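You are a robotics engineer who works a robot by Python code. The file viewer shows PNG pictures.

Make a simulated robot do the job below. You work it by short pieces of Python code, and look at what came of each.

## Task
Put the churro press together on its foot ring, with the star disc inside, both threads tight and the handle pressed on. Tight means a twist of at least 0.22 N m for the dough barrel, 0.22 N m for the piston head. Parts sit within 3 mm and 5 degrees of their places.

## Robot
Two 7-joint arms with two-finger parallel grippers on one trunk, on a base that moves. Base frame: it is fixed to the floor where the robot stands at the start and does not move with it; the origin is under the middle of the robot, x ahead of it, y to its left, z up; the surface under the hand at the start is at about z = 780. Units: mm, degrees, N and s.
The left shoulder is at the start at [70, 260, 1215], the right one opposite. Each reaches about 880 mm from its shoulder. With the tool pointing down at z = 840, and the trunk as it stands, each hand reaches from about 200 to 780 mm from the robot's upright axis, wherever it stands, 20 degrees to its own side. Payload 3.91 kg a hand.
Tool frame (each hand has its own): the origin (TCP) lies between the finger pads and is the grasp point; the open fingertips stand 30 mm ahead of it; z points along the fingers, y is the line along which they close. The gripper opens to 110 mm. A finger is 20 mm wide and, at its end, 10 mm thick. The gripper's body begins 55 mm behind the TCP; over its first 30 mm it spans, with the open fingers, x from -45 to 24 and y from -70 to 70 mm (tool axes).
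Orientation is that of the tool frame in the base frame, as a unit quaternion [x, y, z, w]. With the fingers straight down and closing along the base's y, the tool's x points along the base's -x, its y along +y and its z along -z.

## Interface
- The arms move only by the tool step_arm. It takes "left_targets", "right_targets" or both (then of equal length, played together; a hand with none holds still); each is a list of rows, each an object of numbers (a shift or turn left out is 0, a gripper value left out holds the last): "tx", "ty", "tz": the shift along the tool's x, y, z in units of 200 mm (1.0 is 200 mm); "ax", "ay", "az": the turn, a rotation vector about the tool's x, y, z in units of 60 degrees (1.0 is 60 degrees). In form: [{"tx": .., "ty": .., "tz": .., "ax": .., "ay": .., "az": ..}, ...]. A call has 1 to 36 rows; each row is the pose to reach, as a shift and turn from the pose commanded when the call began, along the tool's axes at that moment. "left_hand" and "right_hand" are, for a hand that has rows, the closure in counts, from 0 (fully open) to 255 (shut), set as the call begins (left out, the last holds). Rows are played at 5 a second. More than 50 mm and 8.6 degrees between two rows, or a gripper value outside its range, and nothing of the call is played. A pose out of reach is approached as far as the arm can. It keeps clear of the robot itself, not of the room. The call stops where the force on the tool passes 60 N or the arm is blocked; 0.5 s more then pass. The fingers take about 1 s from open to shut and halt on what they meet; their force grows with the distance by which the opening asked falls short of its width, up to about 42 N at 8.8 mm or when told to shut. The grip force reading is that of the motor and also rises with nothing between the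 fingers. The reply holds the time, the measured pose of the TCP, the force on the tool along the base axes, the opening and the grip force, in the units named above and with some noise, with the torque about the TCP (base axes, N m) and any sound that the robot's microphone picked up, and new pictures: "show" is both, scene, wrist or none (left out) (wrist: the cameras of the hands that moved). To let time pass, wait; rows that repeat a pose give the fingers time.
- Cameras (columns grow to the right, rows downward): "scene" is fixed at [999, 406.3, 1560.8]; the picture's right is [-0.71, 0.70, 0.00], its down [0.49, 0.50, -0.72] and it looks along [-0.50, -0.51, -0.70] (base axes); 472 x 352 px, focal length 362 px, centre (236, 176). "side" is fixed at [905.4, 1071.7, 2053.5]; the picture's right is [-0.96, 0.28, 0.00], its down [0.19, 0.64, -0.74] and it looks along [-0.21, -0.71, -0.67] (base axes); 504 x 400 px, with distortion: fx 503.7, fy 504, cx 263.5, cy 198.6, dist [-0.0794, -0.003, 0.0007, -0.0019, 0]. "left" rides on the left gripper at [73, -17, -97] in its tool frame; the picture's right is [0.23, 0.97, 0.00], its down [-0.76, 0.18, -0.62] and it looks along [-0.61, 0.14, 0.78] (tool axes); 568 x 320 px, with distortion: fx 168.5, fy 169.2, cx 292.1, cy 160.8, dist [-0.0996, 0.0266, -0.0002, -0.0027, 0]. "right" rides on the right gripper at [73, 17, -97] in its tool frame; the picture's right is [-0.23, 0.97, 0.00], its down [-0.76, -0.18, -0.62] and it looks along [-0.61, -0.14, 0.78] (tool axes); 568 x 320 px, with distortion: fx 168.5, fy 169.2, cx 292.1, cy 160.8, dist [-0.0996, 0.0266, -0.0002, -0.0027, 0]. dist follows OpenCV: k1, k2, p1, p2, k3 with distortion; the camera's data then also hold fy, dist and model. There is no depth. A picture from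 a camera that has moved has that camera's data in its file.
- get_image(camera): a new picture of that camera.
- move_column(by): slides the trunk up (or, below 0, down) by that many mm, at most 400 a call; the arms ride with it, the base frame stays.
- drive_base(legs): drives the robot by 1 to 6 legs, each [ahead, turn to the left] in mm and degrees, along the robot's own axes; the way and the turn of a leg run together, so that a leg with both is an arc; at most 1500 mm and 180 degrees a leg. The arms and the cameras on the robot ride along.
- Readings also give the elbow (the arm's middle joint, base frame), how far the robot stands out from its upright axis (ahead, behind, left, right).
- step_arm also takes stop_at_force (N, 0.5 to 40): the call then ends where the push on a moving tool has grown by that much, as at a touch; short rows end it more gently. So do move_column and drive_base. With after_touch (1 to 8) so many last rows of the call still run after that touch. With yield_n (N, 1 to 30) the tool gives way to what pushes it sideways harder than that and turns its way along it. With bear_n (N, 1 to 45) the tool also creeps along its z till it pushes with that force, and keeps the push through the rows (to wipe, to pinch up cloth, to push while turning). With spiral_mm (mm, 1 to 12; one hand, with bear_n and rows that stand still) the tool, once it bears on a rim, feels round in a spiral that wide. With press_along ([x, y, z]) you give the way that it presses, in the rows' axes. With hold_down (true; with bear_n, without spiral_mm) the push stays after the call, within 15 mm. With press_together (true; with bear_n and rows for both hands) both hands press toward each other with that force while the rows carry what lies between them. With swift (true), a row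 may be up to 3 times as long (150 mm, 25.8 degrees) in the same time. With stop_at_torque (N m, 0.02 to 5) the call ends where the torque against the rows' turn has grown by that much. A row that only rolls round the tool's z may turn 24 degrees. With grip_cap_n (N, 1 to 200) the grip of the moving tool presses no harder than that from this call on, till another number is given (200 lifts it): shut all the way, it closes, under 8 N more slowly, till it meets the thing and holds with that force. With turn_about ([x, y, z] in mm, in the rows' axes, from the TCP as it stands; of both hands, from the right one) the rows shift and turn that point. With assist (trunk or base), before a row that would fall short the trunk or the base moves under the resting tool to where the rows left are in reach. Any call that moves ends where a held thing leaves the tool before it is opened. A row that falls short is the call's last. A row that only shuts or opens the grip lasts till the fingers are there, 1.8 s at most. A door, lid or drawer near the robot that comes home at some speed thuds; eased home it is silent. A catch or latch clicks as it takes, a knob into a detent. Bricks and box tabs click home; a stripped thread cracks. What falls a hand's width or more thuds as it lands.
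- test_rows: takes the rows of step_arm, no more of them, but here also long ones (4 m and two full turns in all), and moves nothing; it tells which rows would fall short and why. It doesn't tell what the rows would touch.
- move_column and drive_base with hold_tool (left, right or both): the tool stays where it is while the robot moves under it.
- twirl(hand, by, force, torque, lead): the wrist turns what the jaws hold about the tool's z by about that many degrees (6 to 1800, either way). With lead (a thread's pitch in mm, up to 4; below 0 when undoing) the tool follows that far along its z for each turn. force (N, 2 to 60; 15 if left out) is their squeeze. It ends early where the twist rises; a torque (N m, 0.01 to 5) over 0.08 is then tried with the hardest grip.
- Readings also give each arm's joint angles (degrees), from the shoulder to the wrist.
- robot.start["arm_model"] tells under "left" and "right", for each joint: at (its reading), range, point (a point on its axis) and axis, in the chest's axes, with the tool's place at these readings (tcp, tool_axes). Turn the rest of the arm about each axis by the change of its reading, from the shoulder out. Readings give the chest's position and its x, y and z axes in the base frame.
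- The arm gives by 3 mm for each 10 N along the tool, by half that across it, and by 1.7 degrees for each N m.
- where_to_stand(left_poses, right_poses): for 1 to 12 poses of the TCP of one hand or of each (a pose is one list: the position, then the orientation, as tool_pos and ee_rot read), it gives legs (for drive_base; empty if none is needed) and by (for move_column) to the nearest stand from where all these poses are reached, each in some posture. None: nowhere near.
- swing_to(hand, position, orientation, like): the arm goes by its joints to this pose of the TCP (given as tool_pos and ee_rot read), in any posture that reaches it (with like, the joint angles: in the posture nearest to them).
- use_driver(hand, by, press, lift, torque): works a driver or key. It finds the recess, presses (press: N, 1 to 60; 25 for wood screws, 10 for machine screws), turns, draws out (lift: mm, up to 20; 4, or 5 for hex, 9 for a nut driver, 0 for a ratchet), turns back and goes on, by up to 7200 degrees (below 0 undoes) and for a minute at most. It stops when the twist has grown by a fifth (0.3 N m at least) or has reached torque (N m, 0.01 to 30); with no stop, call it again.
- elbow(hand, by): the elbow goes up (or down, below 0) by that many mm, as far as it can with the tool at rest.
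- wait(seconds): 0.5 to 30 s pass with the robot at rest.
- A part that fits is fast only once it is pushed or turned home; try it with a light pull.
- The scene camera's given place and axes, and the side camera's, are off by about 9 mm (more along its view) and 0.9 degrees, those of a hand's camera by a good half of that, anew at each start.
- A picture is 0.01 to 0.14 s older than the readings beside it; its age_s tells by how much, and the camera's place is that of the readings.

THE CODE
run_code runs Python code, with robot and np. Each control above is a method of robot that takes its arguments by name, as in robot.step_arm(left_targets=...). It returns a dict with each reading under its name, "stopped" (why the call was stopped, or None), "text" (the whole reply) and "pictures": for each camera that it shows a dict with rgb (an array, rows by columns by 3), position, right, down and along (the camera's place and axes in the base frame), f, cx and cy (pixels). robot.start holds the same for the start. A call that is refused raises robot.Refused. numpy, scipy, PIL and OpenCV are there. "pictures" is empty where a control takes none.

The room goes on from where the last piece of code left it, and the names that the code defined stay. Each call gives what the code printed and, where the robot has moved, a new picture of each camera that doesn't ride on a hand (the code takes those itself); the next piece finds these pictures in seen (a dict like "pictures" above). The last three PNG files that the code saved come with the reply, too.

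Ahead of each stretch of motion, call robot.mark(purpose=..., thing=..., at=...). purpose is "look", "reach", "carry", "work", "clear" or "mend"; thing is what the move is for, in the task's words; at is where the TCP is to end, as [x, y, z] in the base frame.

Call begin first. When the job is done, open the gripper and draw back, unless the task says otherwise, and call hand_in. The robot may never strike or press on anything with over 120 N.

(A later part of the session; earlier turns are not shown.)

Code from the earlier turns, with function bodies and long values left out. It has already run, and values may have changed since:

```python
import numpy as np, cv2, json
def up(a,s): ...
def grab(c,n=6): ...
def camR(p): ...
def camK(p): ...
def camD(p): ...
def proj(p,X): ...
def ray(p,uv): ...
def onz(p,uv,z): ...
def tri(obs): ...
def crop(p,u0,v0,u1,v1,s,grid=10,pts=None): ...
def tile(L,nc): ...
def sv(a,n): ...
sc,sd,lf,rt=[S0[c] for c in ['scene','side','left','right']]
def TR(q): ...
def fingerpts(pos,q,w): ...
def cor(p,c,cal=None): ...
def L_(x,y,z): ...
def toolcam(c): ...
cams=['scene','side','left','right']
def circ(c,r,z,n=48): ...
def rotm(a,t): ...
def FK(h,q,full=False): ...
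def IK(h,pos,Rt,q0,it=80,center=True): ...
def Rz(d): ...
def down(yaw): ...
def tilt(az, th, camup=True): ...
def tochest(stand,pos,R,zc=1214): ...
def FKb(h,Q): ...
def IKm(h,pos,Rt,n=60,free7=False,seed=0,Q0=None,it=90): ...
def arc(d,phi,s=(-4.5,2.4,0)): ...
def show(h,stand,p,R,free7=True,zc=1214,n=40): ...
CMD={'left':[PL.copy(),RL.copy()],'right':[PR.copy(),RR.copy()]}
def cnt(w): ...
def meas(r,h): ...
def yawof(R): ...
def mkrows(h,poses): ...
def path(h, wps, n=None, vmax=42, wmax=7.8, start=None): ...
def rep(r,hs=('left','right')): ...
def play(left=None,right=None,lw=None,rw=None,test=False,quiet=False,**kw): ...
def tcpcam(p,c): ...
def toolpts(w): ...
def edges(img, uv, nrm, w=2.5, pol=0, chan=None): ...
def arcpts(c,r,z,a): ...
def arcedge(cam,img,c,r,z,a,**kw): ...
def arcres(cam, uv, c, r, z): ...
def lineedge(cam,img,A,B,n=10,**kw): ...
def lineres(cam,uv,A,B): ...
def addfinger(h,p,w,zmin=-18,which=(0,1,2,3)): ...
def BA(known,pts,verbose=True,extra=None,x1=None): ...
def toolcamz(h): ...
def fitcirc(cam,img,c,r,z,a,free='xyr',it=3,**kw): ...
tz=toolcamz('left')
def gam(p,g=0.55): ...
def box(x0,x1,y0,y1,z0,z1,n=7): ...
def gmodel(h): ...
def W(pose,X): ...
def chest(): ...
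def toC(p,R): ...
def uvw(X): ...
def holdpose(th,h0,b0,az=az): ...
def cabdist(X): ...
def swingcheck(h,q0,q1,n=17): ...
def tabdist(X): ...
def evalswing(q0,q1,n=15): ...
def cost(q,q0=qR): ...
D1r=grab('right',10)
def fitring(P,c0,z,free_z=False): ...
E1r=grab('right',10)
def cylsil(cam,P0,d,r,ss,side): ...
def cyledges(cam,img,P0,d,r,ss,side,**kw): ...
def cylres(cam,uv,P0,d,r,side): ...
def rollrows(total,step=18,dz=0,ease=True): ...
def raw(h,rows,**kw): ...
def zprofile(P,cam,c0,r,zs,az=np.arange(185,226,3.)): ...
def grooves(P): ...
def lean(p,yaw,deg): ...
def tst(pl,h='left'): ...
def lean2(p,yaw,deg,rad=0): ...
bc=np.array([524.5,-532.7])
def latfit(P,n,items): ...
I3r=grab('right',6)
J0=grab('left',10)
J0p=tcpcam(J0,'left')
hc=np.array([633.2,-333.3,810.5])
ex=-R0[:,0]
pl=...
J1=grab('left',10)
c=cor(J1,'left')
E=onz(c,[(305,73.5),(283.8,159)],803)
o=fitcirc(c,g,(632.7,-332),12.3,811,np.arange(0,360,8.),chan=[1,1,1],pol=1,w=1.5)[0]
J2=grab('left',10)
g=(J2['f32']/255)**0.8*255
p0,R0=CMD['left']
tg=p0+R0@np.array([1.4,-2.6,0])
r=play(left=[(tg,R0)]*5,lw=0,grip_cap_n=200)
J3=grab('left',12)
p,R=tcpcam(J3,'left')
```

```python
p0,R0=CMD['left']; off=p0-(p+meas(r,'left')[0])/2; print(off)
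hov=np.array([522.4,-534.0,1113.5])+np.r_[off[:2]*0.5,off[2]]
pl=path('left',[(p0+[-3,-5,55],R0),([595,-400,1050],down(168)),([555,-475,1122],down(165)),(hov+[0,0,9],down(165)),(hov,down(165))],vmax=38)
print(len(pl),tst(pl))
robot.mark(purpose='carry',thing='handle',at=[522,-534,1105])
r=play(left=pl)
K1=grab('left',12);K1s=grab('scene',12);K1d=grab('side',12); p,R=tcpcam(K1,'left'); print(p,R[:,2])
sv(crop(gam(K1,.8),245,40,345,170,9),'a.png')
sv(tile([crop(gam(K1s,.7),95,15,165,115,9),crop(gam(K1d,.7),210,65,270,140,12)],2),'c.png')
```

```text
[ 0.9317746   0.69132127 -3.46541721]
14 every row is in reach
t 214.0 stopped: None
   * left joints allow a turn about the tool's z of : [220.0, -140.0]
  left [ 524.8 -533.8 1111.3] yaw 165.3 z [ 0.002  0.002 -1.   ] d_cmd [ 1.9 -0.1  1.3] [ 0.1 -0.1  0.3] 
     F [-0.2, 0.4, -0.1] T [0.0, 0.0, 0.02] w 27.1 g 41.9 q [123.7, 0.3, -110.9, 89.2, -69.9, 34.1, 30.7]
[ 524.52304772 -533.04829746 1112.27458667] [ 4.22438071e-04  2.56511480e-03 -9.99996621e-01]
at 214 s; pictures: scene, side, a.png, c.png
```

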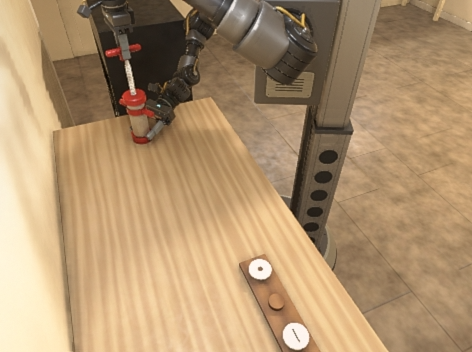

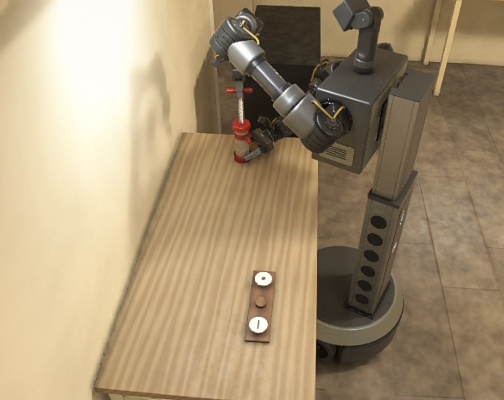

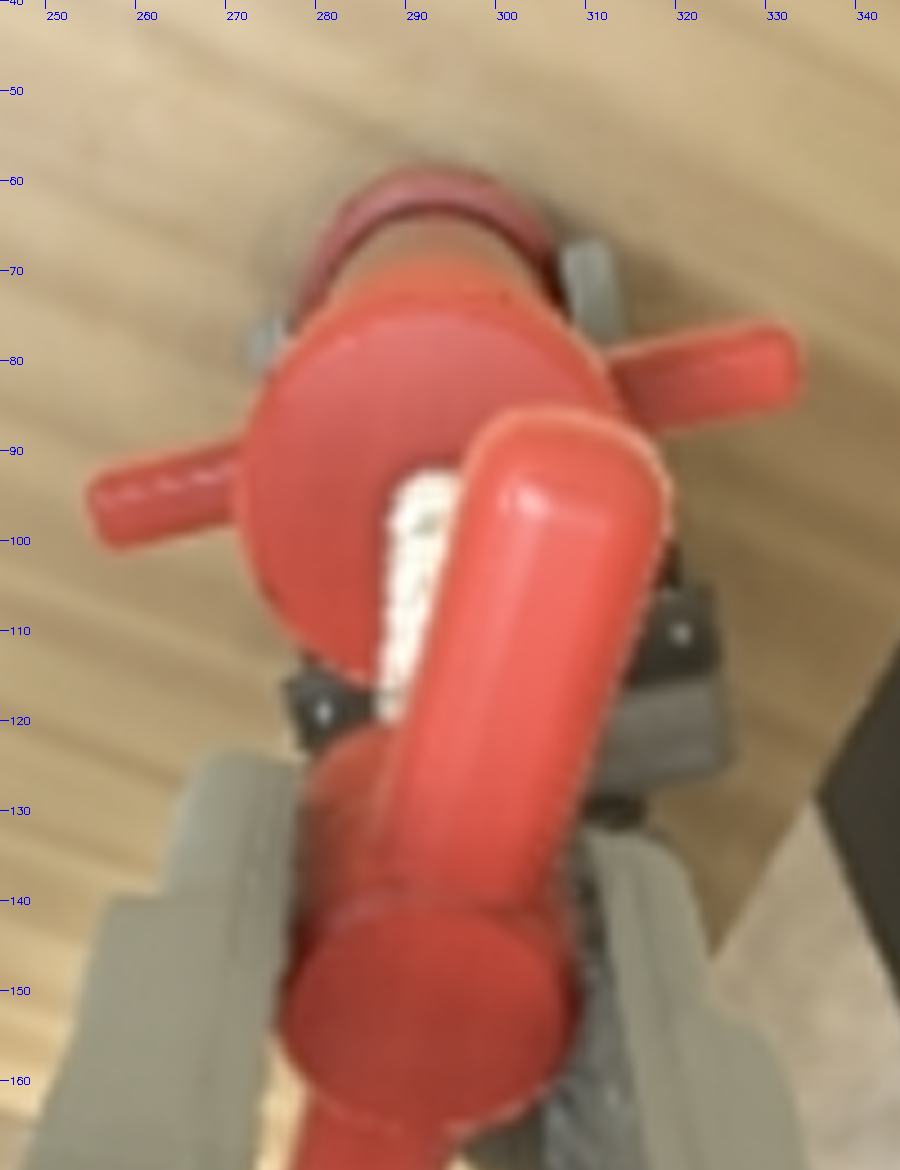

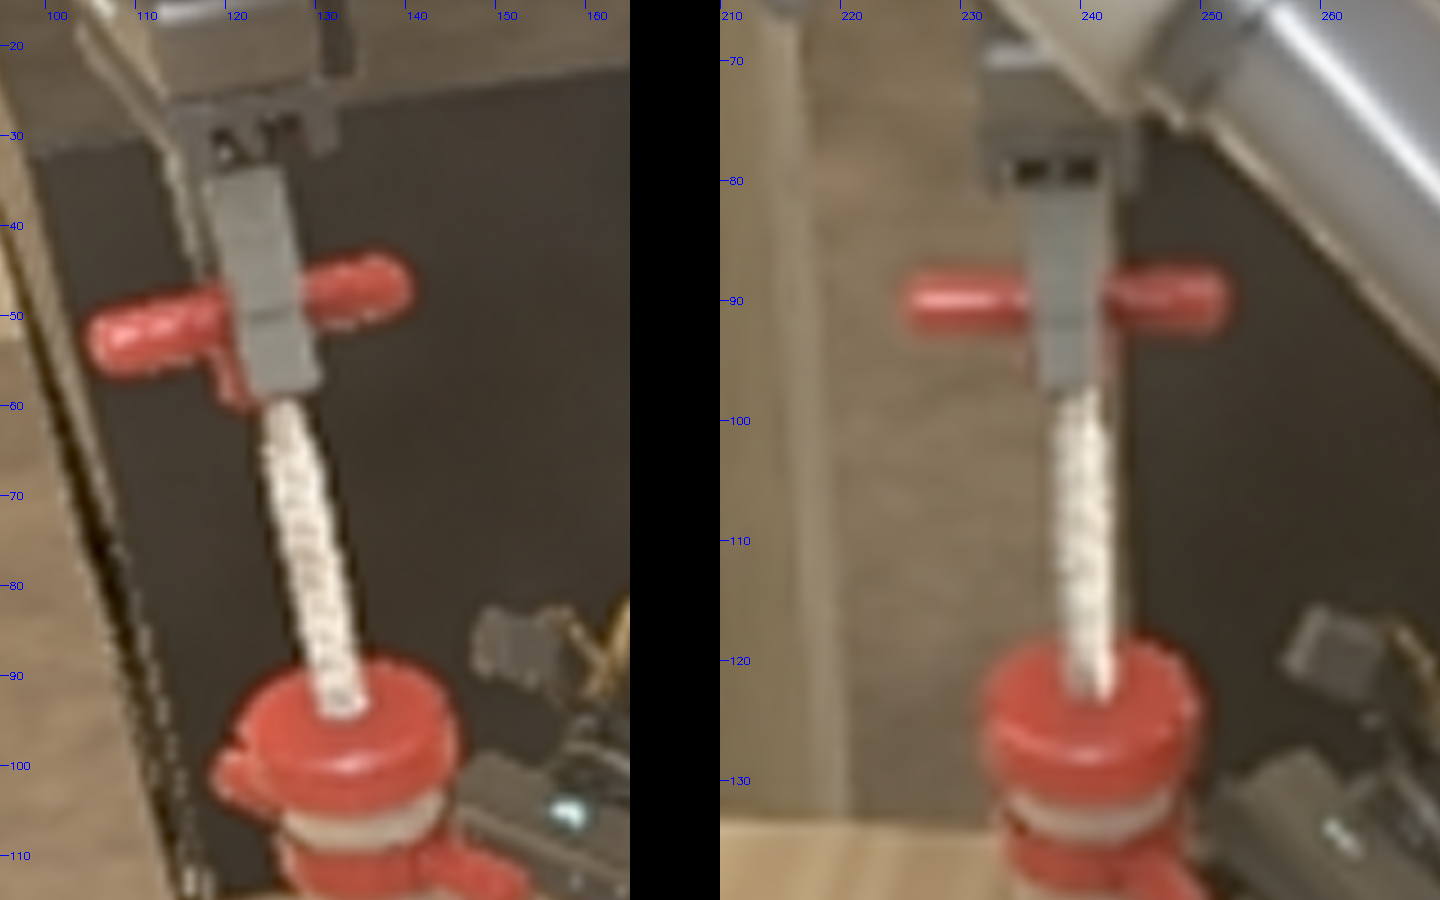

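```python
c=cor(K1,'left'); g=(K1['f32']/255)**0.8*255; camaz=np.degrees(np.arctan2(*(c['position'][:2]-bc)[::-1])); print(camaz)
for z in(950,952):
    o,e,U=fitcirc(c,g,(522.5,-534),34.3,z,camaz+np.r_[np.arange(40,85,4.),np.arange(105,135,4.),np.arange(-62,-40,4.)],free='xy',chan=[1,-1,0],pol=-1,w=2); print('cap',o,e,'tool',(R.T@(np.array([o['x'],o['y'],z])-p)).round(2))
    o,e,U_=fitcirc(c,g,(522.5,-534),34.3,z,-camaz*0+camaz-np.r_[np.arange(40,85,4.),np.arange(105,135,4.),np.arange(-62,-40,4.)],free='xy',chan=[1,-1,0],pol=-1,w=2); print('cap2',o,e,'tool',(R.T@(np.array([o['x'],o['y'],z])-p)).round(2))
# rod edge in the hand camera
Ur=[cyledges(c,g,[522.5,-534,0],[0,0,1],7,np.linspace(975,1035,8),s,w=2,chan=[0,1,1],pol=-1) for s in(1,-1)]
print([cylres(c,u,[522.5,-534,0],[0,0,1],7,s).round(1) for u,s in zip(Ur,(1,-1))])
oh,e,Uh=fitcirc(tz,g,(0,0),13.5,-8.5,np.r_[np.arange(100,150,6.),np.arange(215,265,6.)],free='xy',w=1.5); print('hub top',oh,e)
oh,e,Ub=fitcirc(tz,g,(0,0),13.7,-37.5,np.r_[np.arange(30,80,6.)],free='xy',w=1.5); print('hub bottom',oh,e)
bc=np.array([522.5,-534.])
for n,P in(('scene',K1s),('side',K1d)):
    cs=cor(P,n); gg=(P['f32']/255)**0.8*255
    latfit(P,n,(('rod low',[975,980,985,990,995,1000],7),('rod high',[1020,1025,1030,1035,1040,1045],7),('pin',[1053,1056,1059],5)))
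    red=P['f32'][...,0]-P['f32'][...,1]; v=cs['position'][:2]-bc; v/=np.linalg.norm(v); lat=np.array([-v[1],v[0]])
    ends=[]
    for s in(1,-1):
        X=np.array([np.r_[bc,1096]+s*R[:,0]*t for t in np.arange(30,65,0.25)]); uv=proj(cs,X)
        pf=cv2.remap(red,uv[None,:,0].astype(np.float32),uv[None,:,1].astype(np.float32),cv2.INTER_CUBIC)[0]; th=(np.median(pf[:30])+pf[-10:].mean())/2; ends.append(30+0.25*np.where(pf>th)[0].max())
    print(n,'bar ends',ends,'centre offset along tool x',(ends[0]-ends[1])/2,R[:2,0].round(2))
sv(crop(gam(K1,.8),255,55,335,175,10,pts=np.vstack([U_,Uh,Ub]+Ur)),'a.png')
```

```text
-1.445553573466598
cap {'x': 522.15, 'y': -533.91, 'r': 34.3, 'z': 950.0} 0.28 tool [ -2.03   1.86 162.27]
cap2 {'x': 516.72, 'y': -538.38, 'r': 34.3, 'z': 950.0} 1.59 tool [ -6.13   7.58 162.26]
cap {'x': 522.57, 'y': -534.13, 'r': 34.3, 'z': 952.0} 0.29 tool [ -1.57   1.96 160.27]
cap2 {'x': 517.21, 'y': -538.19, 'r': 34.3, 'z': 952.0} 1.49 tool [ -5.71   7.26 160.26]
[array([-0.1, -0.1, -0. , -0.1, -0.1, -0. ,  0.1,  0.4]), array([ 2.3,  2.3,  2.2, -2.4, -2.3, -2. , -1.1,  0.3])]
hub top {'x': -1.29, 'y': -0.6, 'r': 13.5, 'z': -8.5} 0.35
hub bottom {'x': 0.97, 'y': 0.14, 'r': 13.7, 'z': -37.5} 0.5
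scene rod low [-0.89  0.45] [-1.58  8.22]
scene rod high [-0.89  0.45] [-1.25  8.53]
scene pin [-0.89  0.45] [-1.14  6.84]
scene bar ends [np.float64(54.0), np.float64(48.5)] centre offset along tool x 2.75 [ 0.97 -0.26]
side rod low [-0.97  0.23] [0.39 7.18]
side rod high [-0.97  0.23] [0.39 8.11]
side pin [-0.97  0.23] [-0.31  6.19]
side bar ends [np.float64(53.75), np.float64(46.5)] centre offset along tool x 3.625 [ 0.97 -0.26]
at 214 s; pictures: a.png
```

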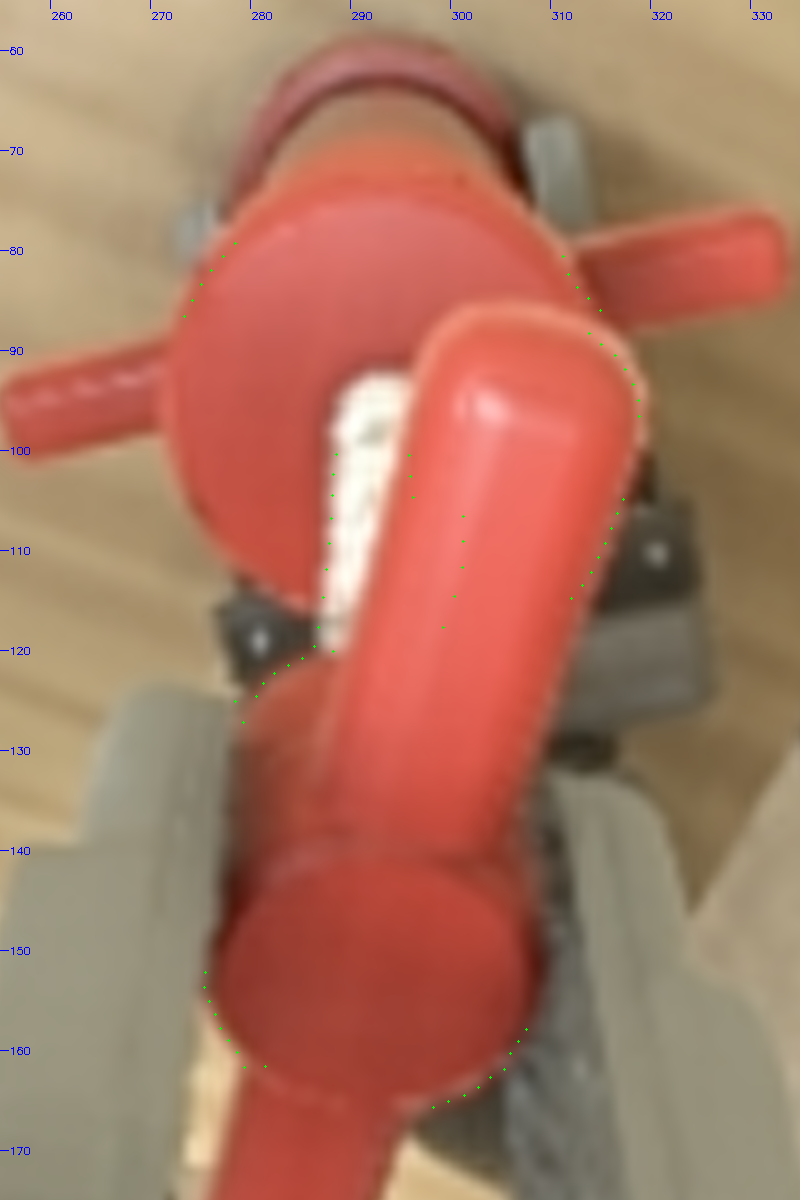

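```python
p0,R0=CMD['left']; p1=p0+np.array([-2.35,-0.62,0])
r=play(left=[(p1+[0,0,-2],R0),(p1+[0,0,-4.5],R0)])
def checkhub(zbar):
    K=grab('left',12);Ks=grab('scene',12);Kd=grab('side',12); p,R=tcpcam(K,'left'); print(p,R[:,2])
    c=cor(K,'left'); g=(K['f32']/255)**0.8*255; camaz=np.degrees(np.arctan2(*(c['position'][:2]-bc)[::-1]))
    o,e,U=fitcirc(c,g,(522.5,-534),34.3,951,camaz+np.r_[np.arange(40,85,4.),np.arange(105,135,4.),np.arange(-58,-40,4.)],free='xy',chan=[1,-1,0],pol=-1,w=2); hb=p+R@[0,0.3,37.5]; print('cap',o,e,'cap - hub',(np.array([o['x'],o['y']])-hb[:2]).round(2))
    for n,P in(('scene',Ks),('side',Kd)):
        cs=cor(P,n); latfit(P,n,(('rod high',[1015,1020,1025,1030,1035,1040],7),)); red=P['f32'][...,0]-P['f32'][...,1]; ends=[]
        for s in(1,-1):
            X=np.array([np.r_[bc,p[2]-16]+s*R[:,0]*t for t in np.arange(30,65,0.25)]); uv=proj(cs,X)
            pf=cv2.remap(red,uv[None,:,0].astype(np.float32),uv[None,:,1].astype(np.float32),cv2.INTER_CUBIC)[0]; th=(np.median(pf[:30])+pf[-10:].mean())/2; ends.append(30+0.25*np.where(pf>th)[0].max())
        print(n,'bar centre',(ends[0]-ends[1])/2)
    sv(tile([crop(gam(K,.8),255,50,335,170,7),crop(gam(Ks,.7),100,30,155,115,10),crop(gam(Kd,.7),218,75,263,140,13)],3),'c.png'); return K,Ks,Kd
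K2=checkhub(0)
```

```text
t 214.7 stopped: None
   * left joints allow a turn about the tool's z of : [220.0, -140.0]
  left [ 520.9 -534.6 1106.1] yaw 165.2 z [ 0.001  0.004 -1.   ] d_cmd [ 0.4 -0.3  0.6] [ 0.2 -0.   0.2] 
     F [0.1, -0.2, -1.0] T [0.0, 0.01, 0.02] w 27.1 g 42.4 q [123.2, -0.1, -110.7, 89.5, -69.7, 33.4, 31.4]
[ 519.96375695 -533.90809751 1108.04424918] [ 8.66917771e-04  3.80631302e-03 -9.99992380e-01]
cap {'x': 522.14, 'y': -533.22, 'r': 34.3, 'z': 951.0} 0.28 cap - hub [2.22 0.84]
scene rod high [-0.89  0.45] [-1.31  8.5 ]
scene bar centre -0.875
side rod high [-0.97  0.23] [0.14 8.39]
side bar centre -1.125
at 215 s; pictures: scene, side, c.png
```

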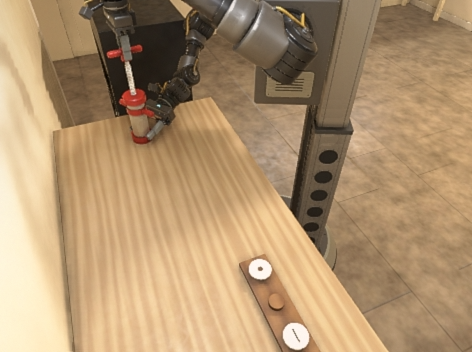

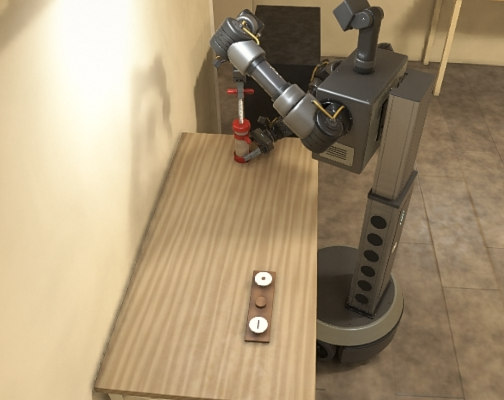

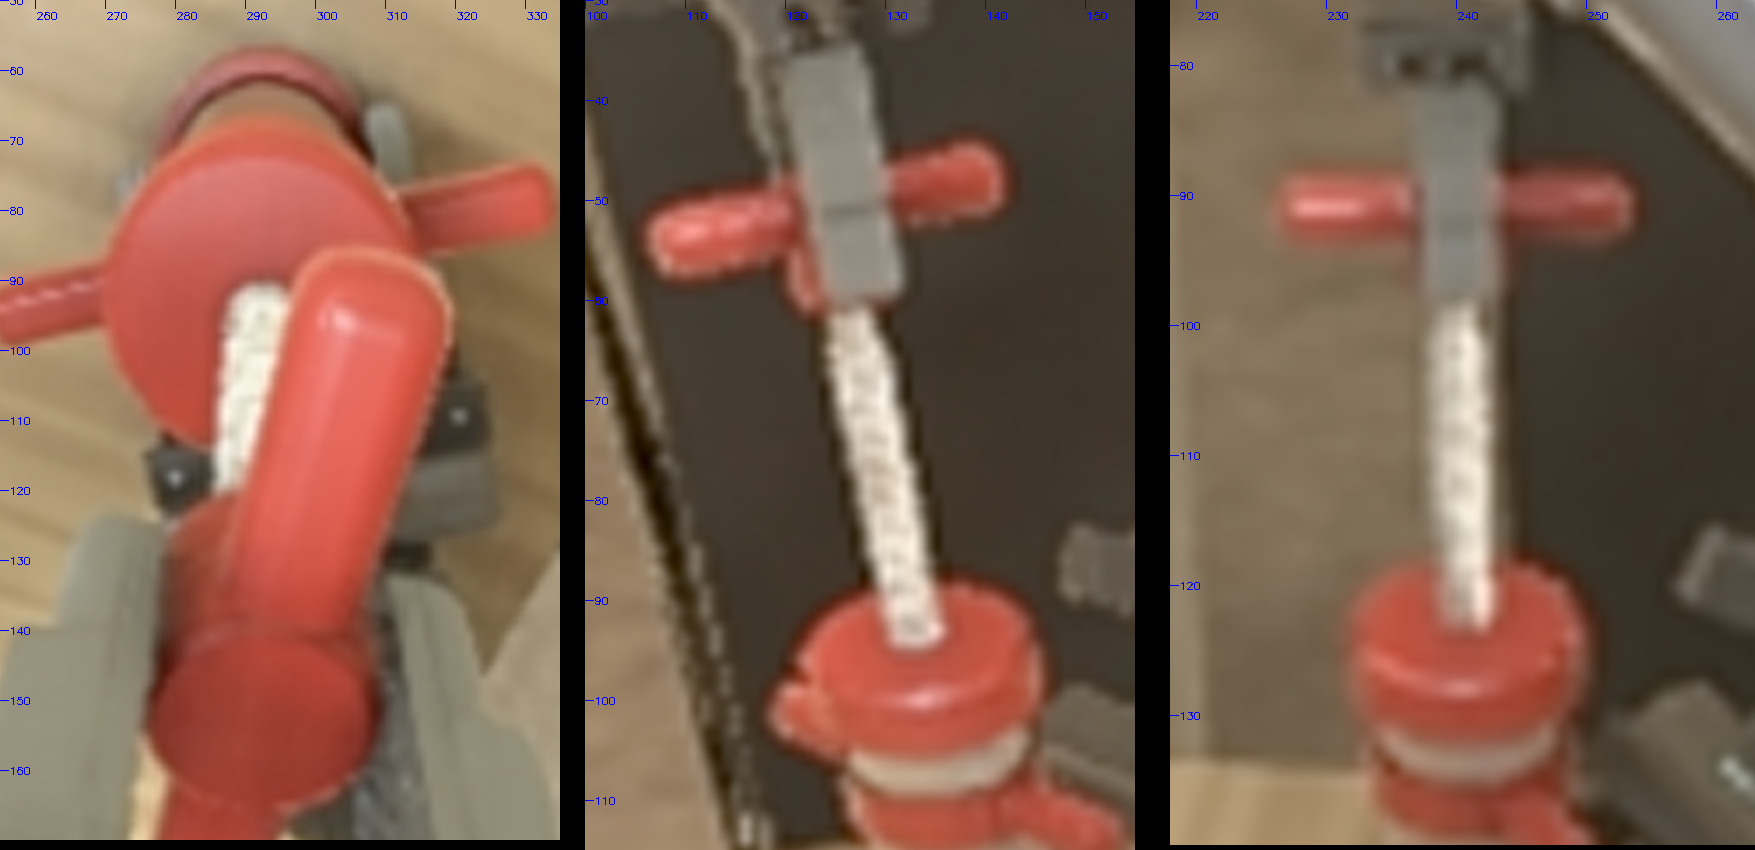

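```python
p0,R0=CMD['left']; p1=p0+np.array([1.45,0.45,0])
rows=[(p1+[0,0,-z],R0) for z in(0.3,1.2,2.4,3.6,5,6.5,8,10,12,14,16,18,20,22,24)]
r=play(left=rows,stop_at_force=5)
print(r['right_ft_force'],r['right_wrist_torque'])
K3=checkhub(0)
```

```text
t 217.8 stopped: stopped in row 13 (left hand): the force on the tool changed by as much as was asked; the commanded pose now lies on the row's line, as far along as the tool got
   * left joints allow a turn about the tool's z of : [220.0, -140.0]
   * heard : snap
   * stopped in row 13 (left hand) : the force on the tool changed by as much as was asked; the commanded pose now lies on the row's line, as far along as the tool got
  left [ 522.  -534.1 1091.8] yaw 165.3 z [ 0.002  0.002 -1.   ] d_cmd [ 0.  -0.3 10.3] [ 0.1 -0.1  0.3] 
     F [0.5, 0.1, -2.0] T [-0.05, -0.03, 0.0] w 27.1 g 42.2 q [121.5, 0.0, -110.9, 90.2, -69.1, 31.4, 32.1]
[0.2, 1.4, 0.6] [0.01, -0.02, 0.02]
[ 522.26829552 -535.05519384 1090.48563559] [ 0.00295437  0.00271433 -0.99999195]
cap {'x': 524.19, 'y': -534.47, 'r': 34.3, 'z': 951.0} 0.36 cap - hub [1.89 0.77]
scene rod high [-0.89  0.45] [-1.27  8.47]
scene bar centre -0.375
side rod high [-0.97  0.23] [1.45 7.06]
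side bar centre 0.375
at 218 s; pictures: scene, side, c.png
```

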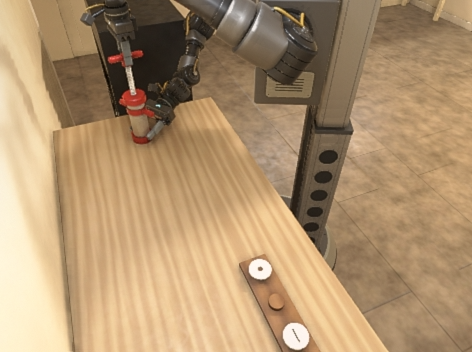

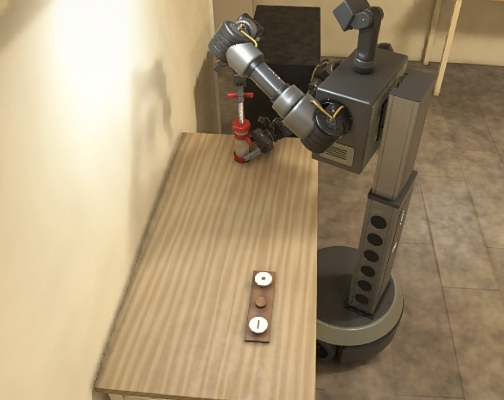

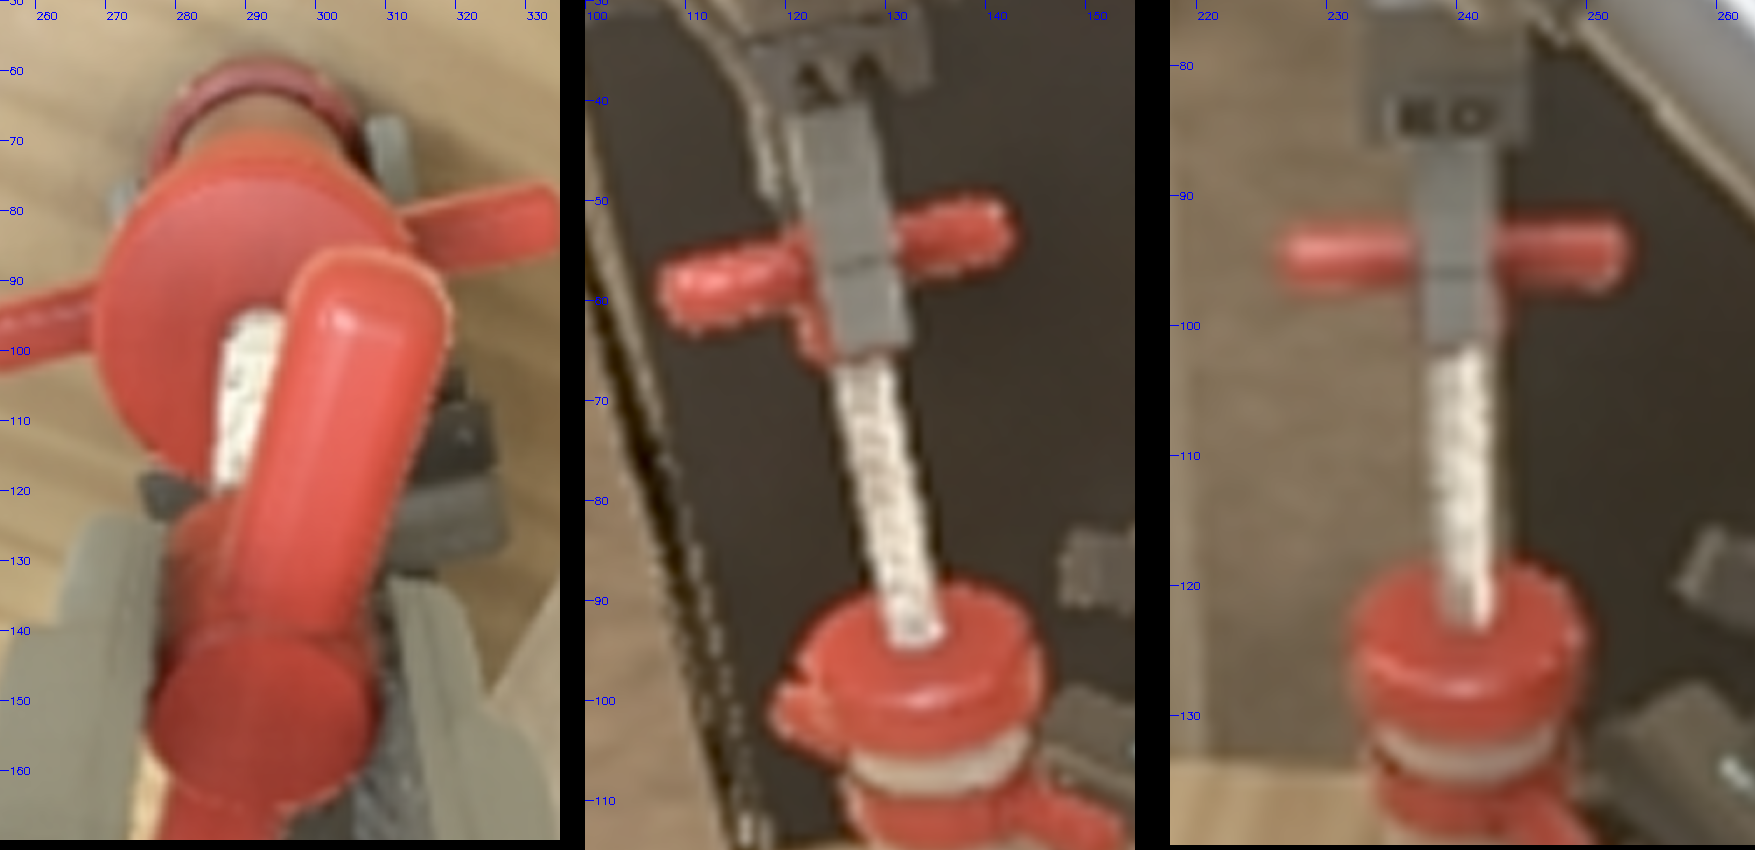

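```python
robot.mark(purpose='work',thing='handle',at=[522,-534,1088])
r=raw('left',[dict(tz=0.0)]*6,bear_n=20)
K4=checkhub(0)
```

```text
t 219.2 stopped: None
   * left_mean force : [1.53, 0.91, 16.39]
   * right_mean force : [1.26, -1.78, -0.17]
   * left joints allow a turn about the tool's z of : [220.0, -140.0]
  left [ 521.6 -533.8 1091.7] yaw 165.3 z [ 0.004 -0.001 -1.   ] d_cmd [0. 0. 0.] [0. 0. 0.] 
     F [0.2, 0.8, 19.4] T [0.11, -0.04, -0.02] w 27.1 g 42.2 q [121.3, 0.0, -110.8, 90.1, -69.2, 31.2, 32.1]
  right [ 504.1 -537.8  812.7] yaw -167.6 z [ 0.932  0.205 -0.298] d_cmd [-0.9 -0.8 -0.3] [ 0.1  0.4 -0.6] 
     F [1.7, -1.6, -0.3] T [0.02, -0.03, 0.0] w 68.6 g 42.2 q [54.7, 29.5, -110.3, 99.0, 23.2, -13.6, -123.3]
[ 522.03786703 -533.91457717 1091.52352672] [ 3.69103922e-03 -2.72383761e-04 -9.99993151e-01]
cap {'x': 523.65, 'y': -533.45, 'r': 34.3, 'z': 951.0} 0.37 cap - hub [1.55 0.76]
scene rod high [-0.89  0.45] [-1.03  8.4 ]
scene bar centre -0.875
side rod high [-0.97  0.23] [1.82 7.09]
side bar centre 0.0
at 219 s; pictures: scene, side, c.png
```

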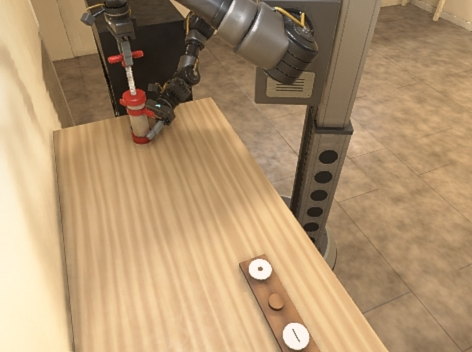

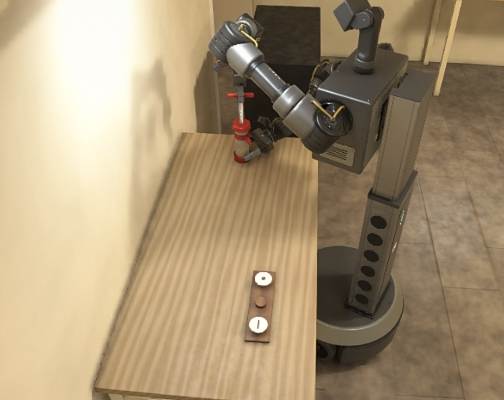

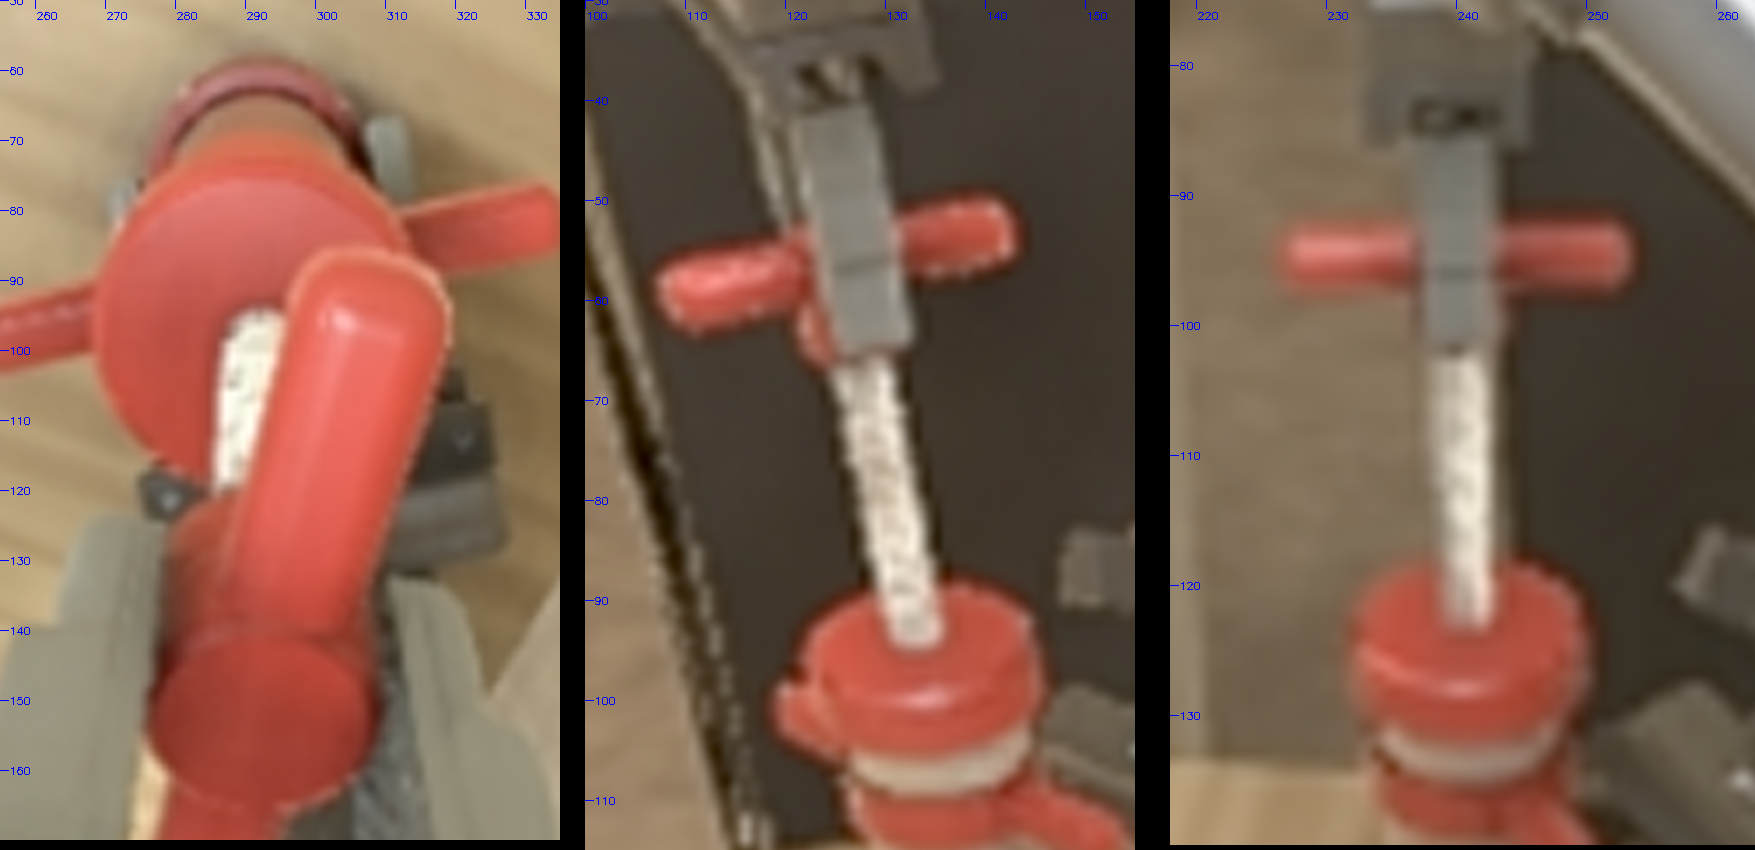

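```python
r=robot.wait(seconds=0.5); print(r['left_mean force'],r['left_tool_pos'])
fz=r['left_mean force'][2]; up_mm=max(fz,0)*0.3+1.3
r=raw('left',[dict(tz=-up_mm*s/200) for s in(0.5,0.85,1,1,1)])
```

```text
[1.58, 1.0, 17.87] [521.6, -533.8, 1091.7]
t 220.8 stopped: None
   * left_mean force : [1.33, -0.09, 4.14]
   * right_mean force : [0.3, -0.3, -0.3]
   * left joints allow a turn about the tool's z of : [220.0, -140.0]
  left [ 521.7 -533.6 1091.8] yaw 165.3 z [ 0.004 -0.001 -1.   ] d_cmd [0. 0. 0.] [0. 0. 0.] 
     F [0.4, 0.0, 4.0] T [-0.03, -0.04, -0.02] w 27.1 g 41.8 q [121.4, 0.1, -110.7, 90.4, -69.3, 31.1, 32.3]
  right [ 504.  -537.8  812.7] yaw -167.8 z [ 0.933  0.203 -0.296] d_cmd [-1.  -0.8 -0.3] [ 0.1  0.3 -0.8] 
     F [0.3, -0.3, 0.1] T [0.0, -0.02, -0.02] w 68.6 g 41.5 q [54.7, 29.6, -110.3, 99.2, 23.2, -13.8, -123.4]
at 221 s; pictures: scene, side
```

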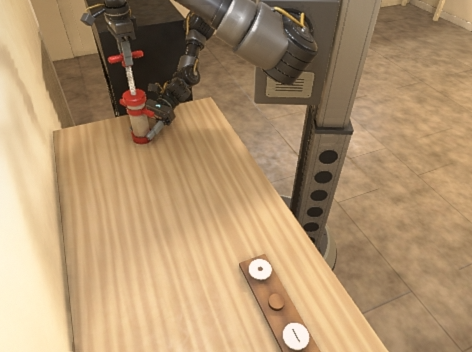

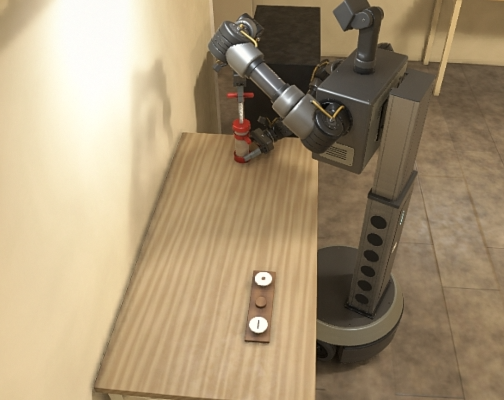

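```python
r=raw('left',[dict(tz=-4.0*s/200) for s in(0.5,0.85,1,1,1)])
print(tcpcam(grab('left',1),'left')[0])
```

```text
t 221.9 stopped: None
   * left_mean force : [1.01, -0.4, -4.48]
   * right_mean force : [-0.39, 0.13, 0.74]
   * left joints allow a turn about the tool's z of : [220.0, -140.0]
  left [ 521.7 -533.9 1092.2] yaw 165.3 z [ 0.004 -0.001 -1.   ] d_cmd [0. 0. 0.] [0. 0. 0.] 
     F [1.3, -1.3, -5.8] T [-0.11, -0.08, 0.03] w 27.1 g 41.7 q [121.4, 0.1, -110.6, 90.5, -69.4, 31.1, 32.3]
  right [ 504.3 -538.   813.1] yaw -167.6 z [ 0.933  0.206 -0.295] d_cmd [-0.7 -1.   0.1] [ 0.1  0.2 -0.6] 
     F [-0.7, 0.9, 0.9] T [-0.02, -0.08, 0.01] w 68.6 g 42.1 q [54.7, 29.6, -110.3, 99.3, 23.3, -13.8, -123.5]
[ 522.0108639  -534.05039606 1092.04569388]
at 222 s; pictures: scene, side
```

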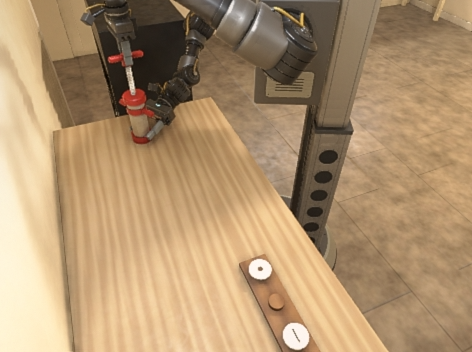

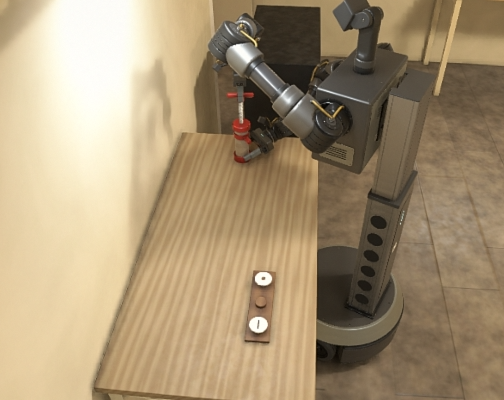

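```python
p0,R0=CMD['left']
robot.mark(purpose='clear',thing='handle',at=[560,-440,1185])
pl=[(p0+[0,0,-2],R0),(p0+[0,0,-2],R0),(p0+[0,0,-2],R0)]+path('left',[(p0+[0,0,55],R0)],vmax=25,start=(p0+[0,0,-2],R0))
r=play(left=pl,lw=70)
pr0,Rr0=CMD['right']; bk=np.array([-.974,-.225,0])
plr=[(pr0,Rr0)]*3+path('right',[(pr0+bk*35+[0,0,8],Rr0),(pr0+bk*115+[0,0,60],Rr0)],vmax=28)
p0,R0=CMD['left']; pll=path('left',[(p0+[10,25,22],R0),(p0+[45,115,30],R0)],n=len(plr))
print(tst(pll),tst(plr,'right'))
robot.mark(purpose='clear',thing='foot ring',at=[392,-563,873])
r=play(left=pll,right=plr,lw=110,rw=110)
Z={c:grab(c,8) for c in cams}
sv(tile([crop(gam(Z['scene'],.8),95,35,185,160,7),crop(gam(Z['side'],.8),205,80,280,175,9)],2),'a.png')
sv(up(np.vstack([Z['left']['rgb'],Z['right']['rgb']]),2),'c.png')
```

```text
t 223.7 stopped: None
   * left joints allow a turn about the tool's z of : [220.0, -140.0]
  left [ 520.7 -535.2 1148.7] yaw 165.2 z [ 0.002 -0.    -1.   ] d_cmd [-1.  -1.3  1.5] [ 0.   0.1 -0.1] 
     F [0.0, -0.4, 0.5] T [0.0, 0.03, -0.02] w 69.3 g 0.1 q [128.8, -1.0, -112.4, 87.2, -69.1, 39.8, 29.8]
every row is in reach every row is in reach
t 225.9 stopped: None
   * left joints allow a turn about the tool's z of : [210.0, -140.0]
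   * right joints allow a turn about the tool's z of : [300.0, -40.0]
  left [ 566.5 -417.5 1177. ] yaw 165.3 z [ 0. -0. -1.] d_cmd [-0.2  1.4 -0.2] [0.  0.2 0. ] 
     F [-1.1, 0.6, -0.6] T [0.02, 0.02, 0.02] w 109.4 g 0.1 q [134.7, 17.9, -109.1, 109.8, -71.2, 38.3, 33.0]
  right [ 393.3 -562.   871.1] yaw -167.7 z [ 0.932  0.204 -0.3  ] d_cmd [ 0.3  0.9 -1.9] [ 0.1  0.5 -0.7] 
     F [-0.4, 0.3, 0.4] T [0.01, 0.02, -0.04] w 109.5 g 0.0 q [56.5, 48.9, -112.1, 120.5, 23.4, -14.2, -129.7]
at 226 s; pictures: scene, side, a.png, c.png
```

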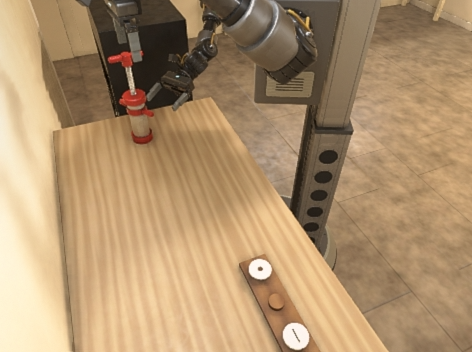

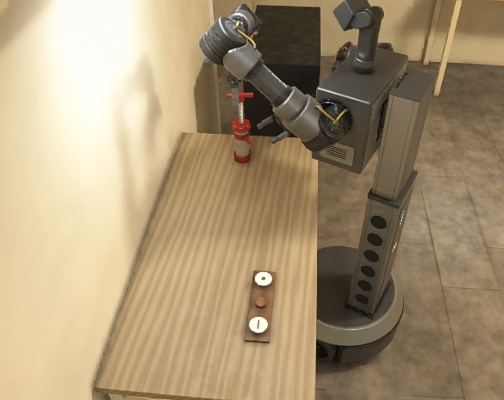

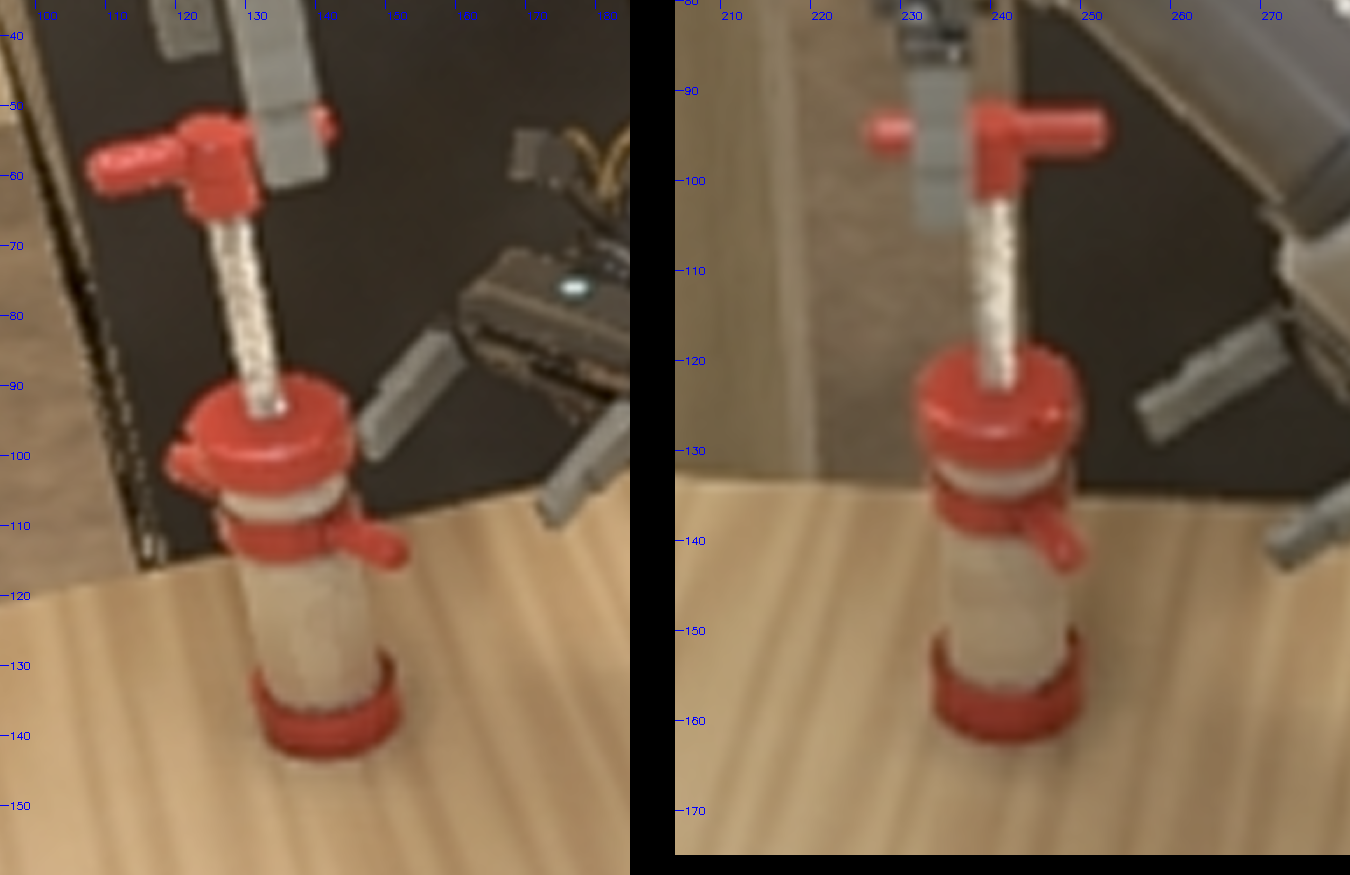

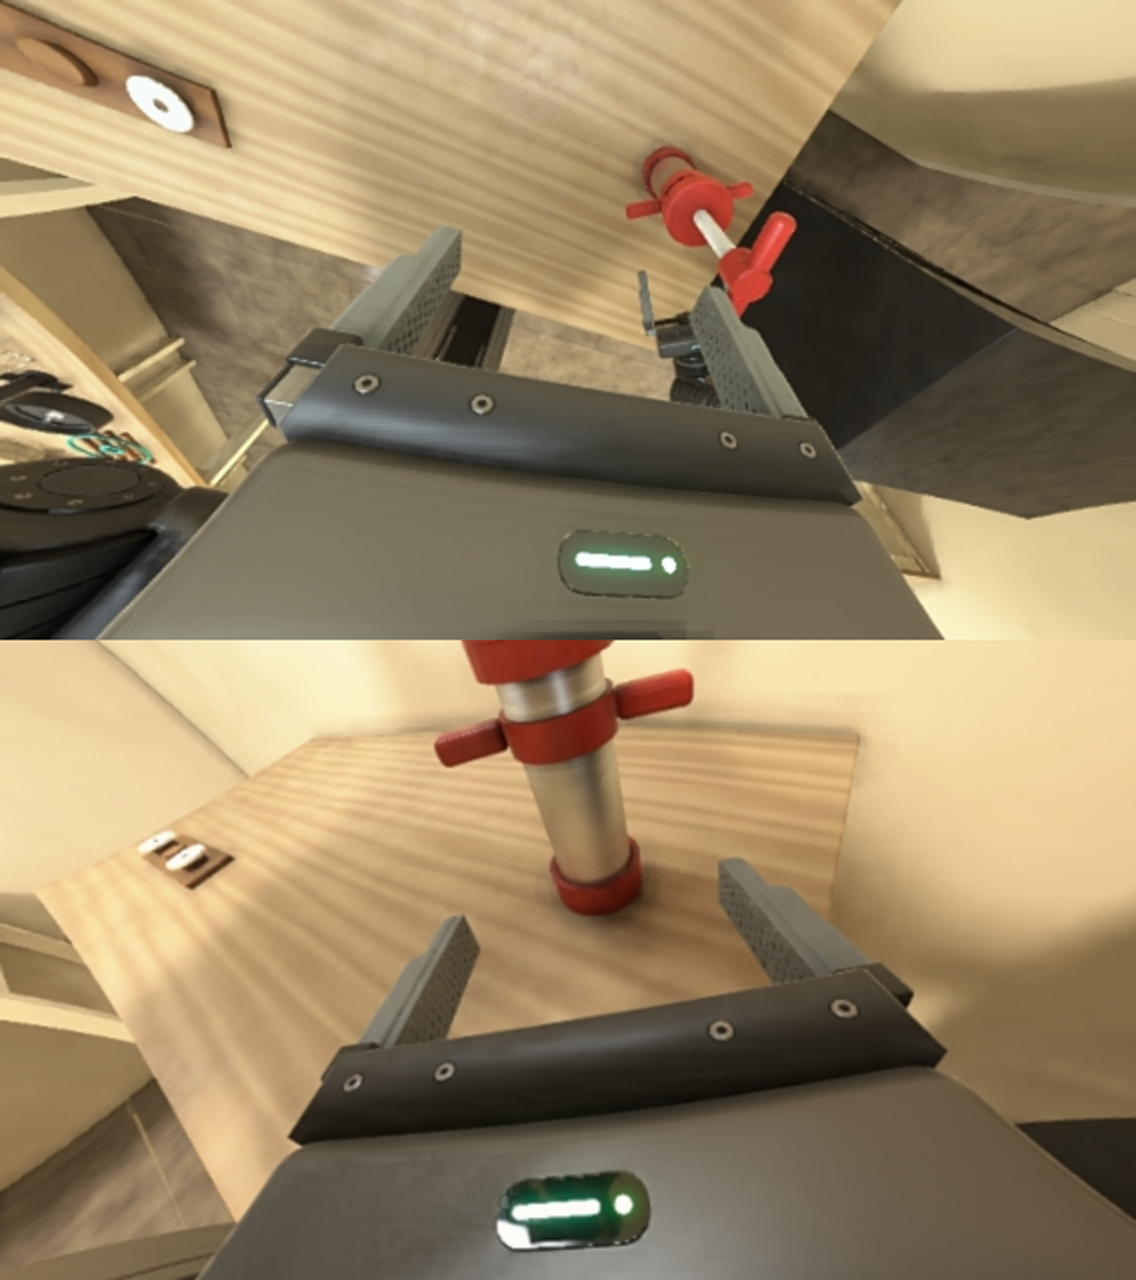

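Request:
hand_in()

```text
Handed in.
```

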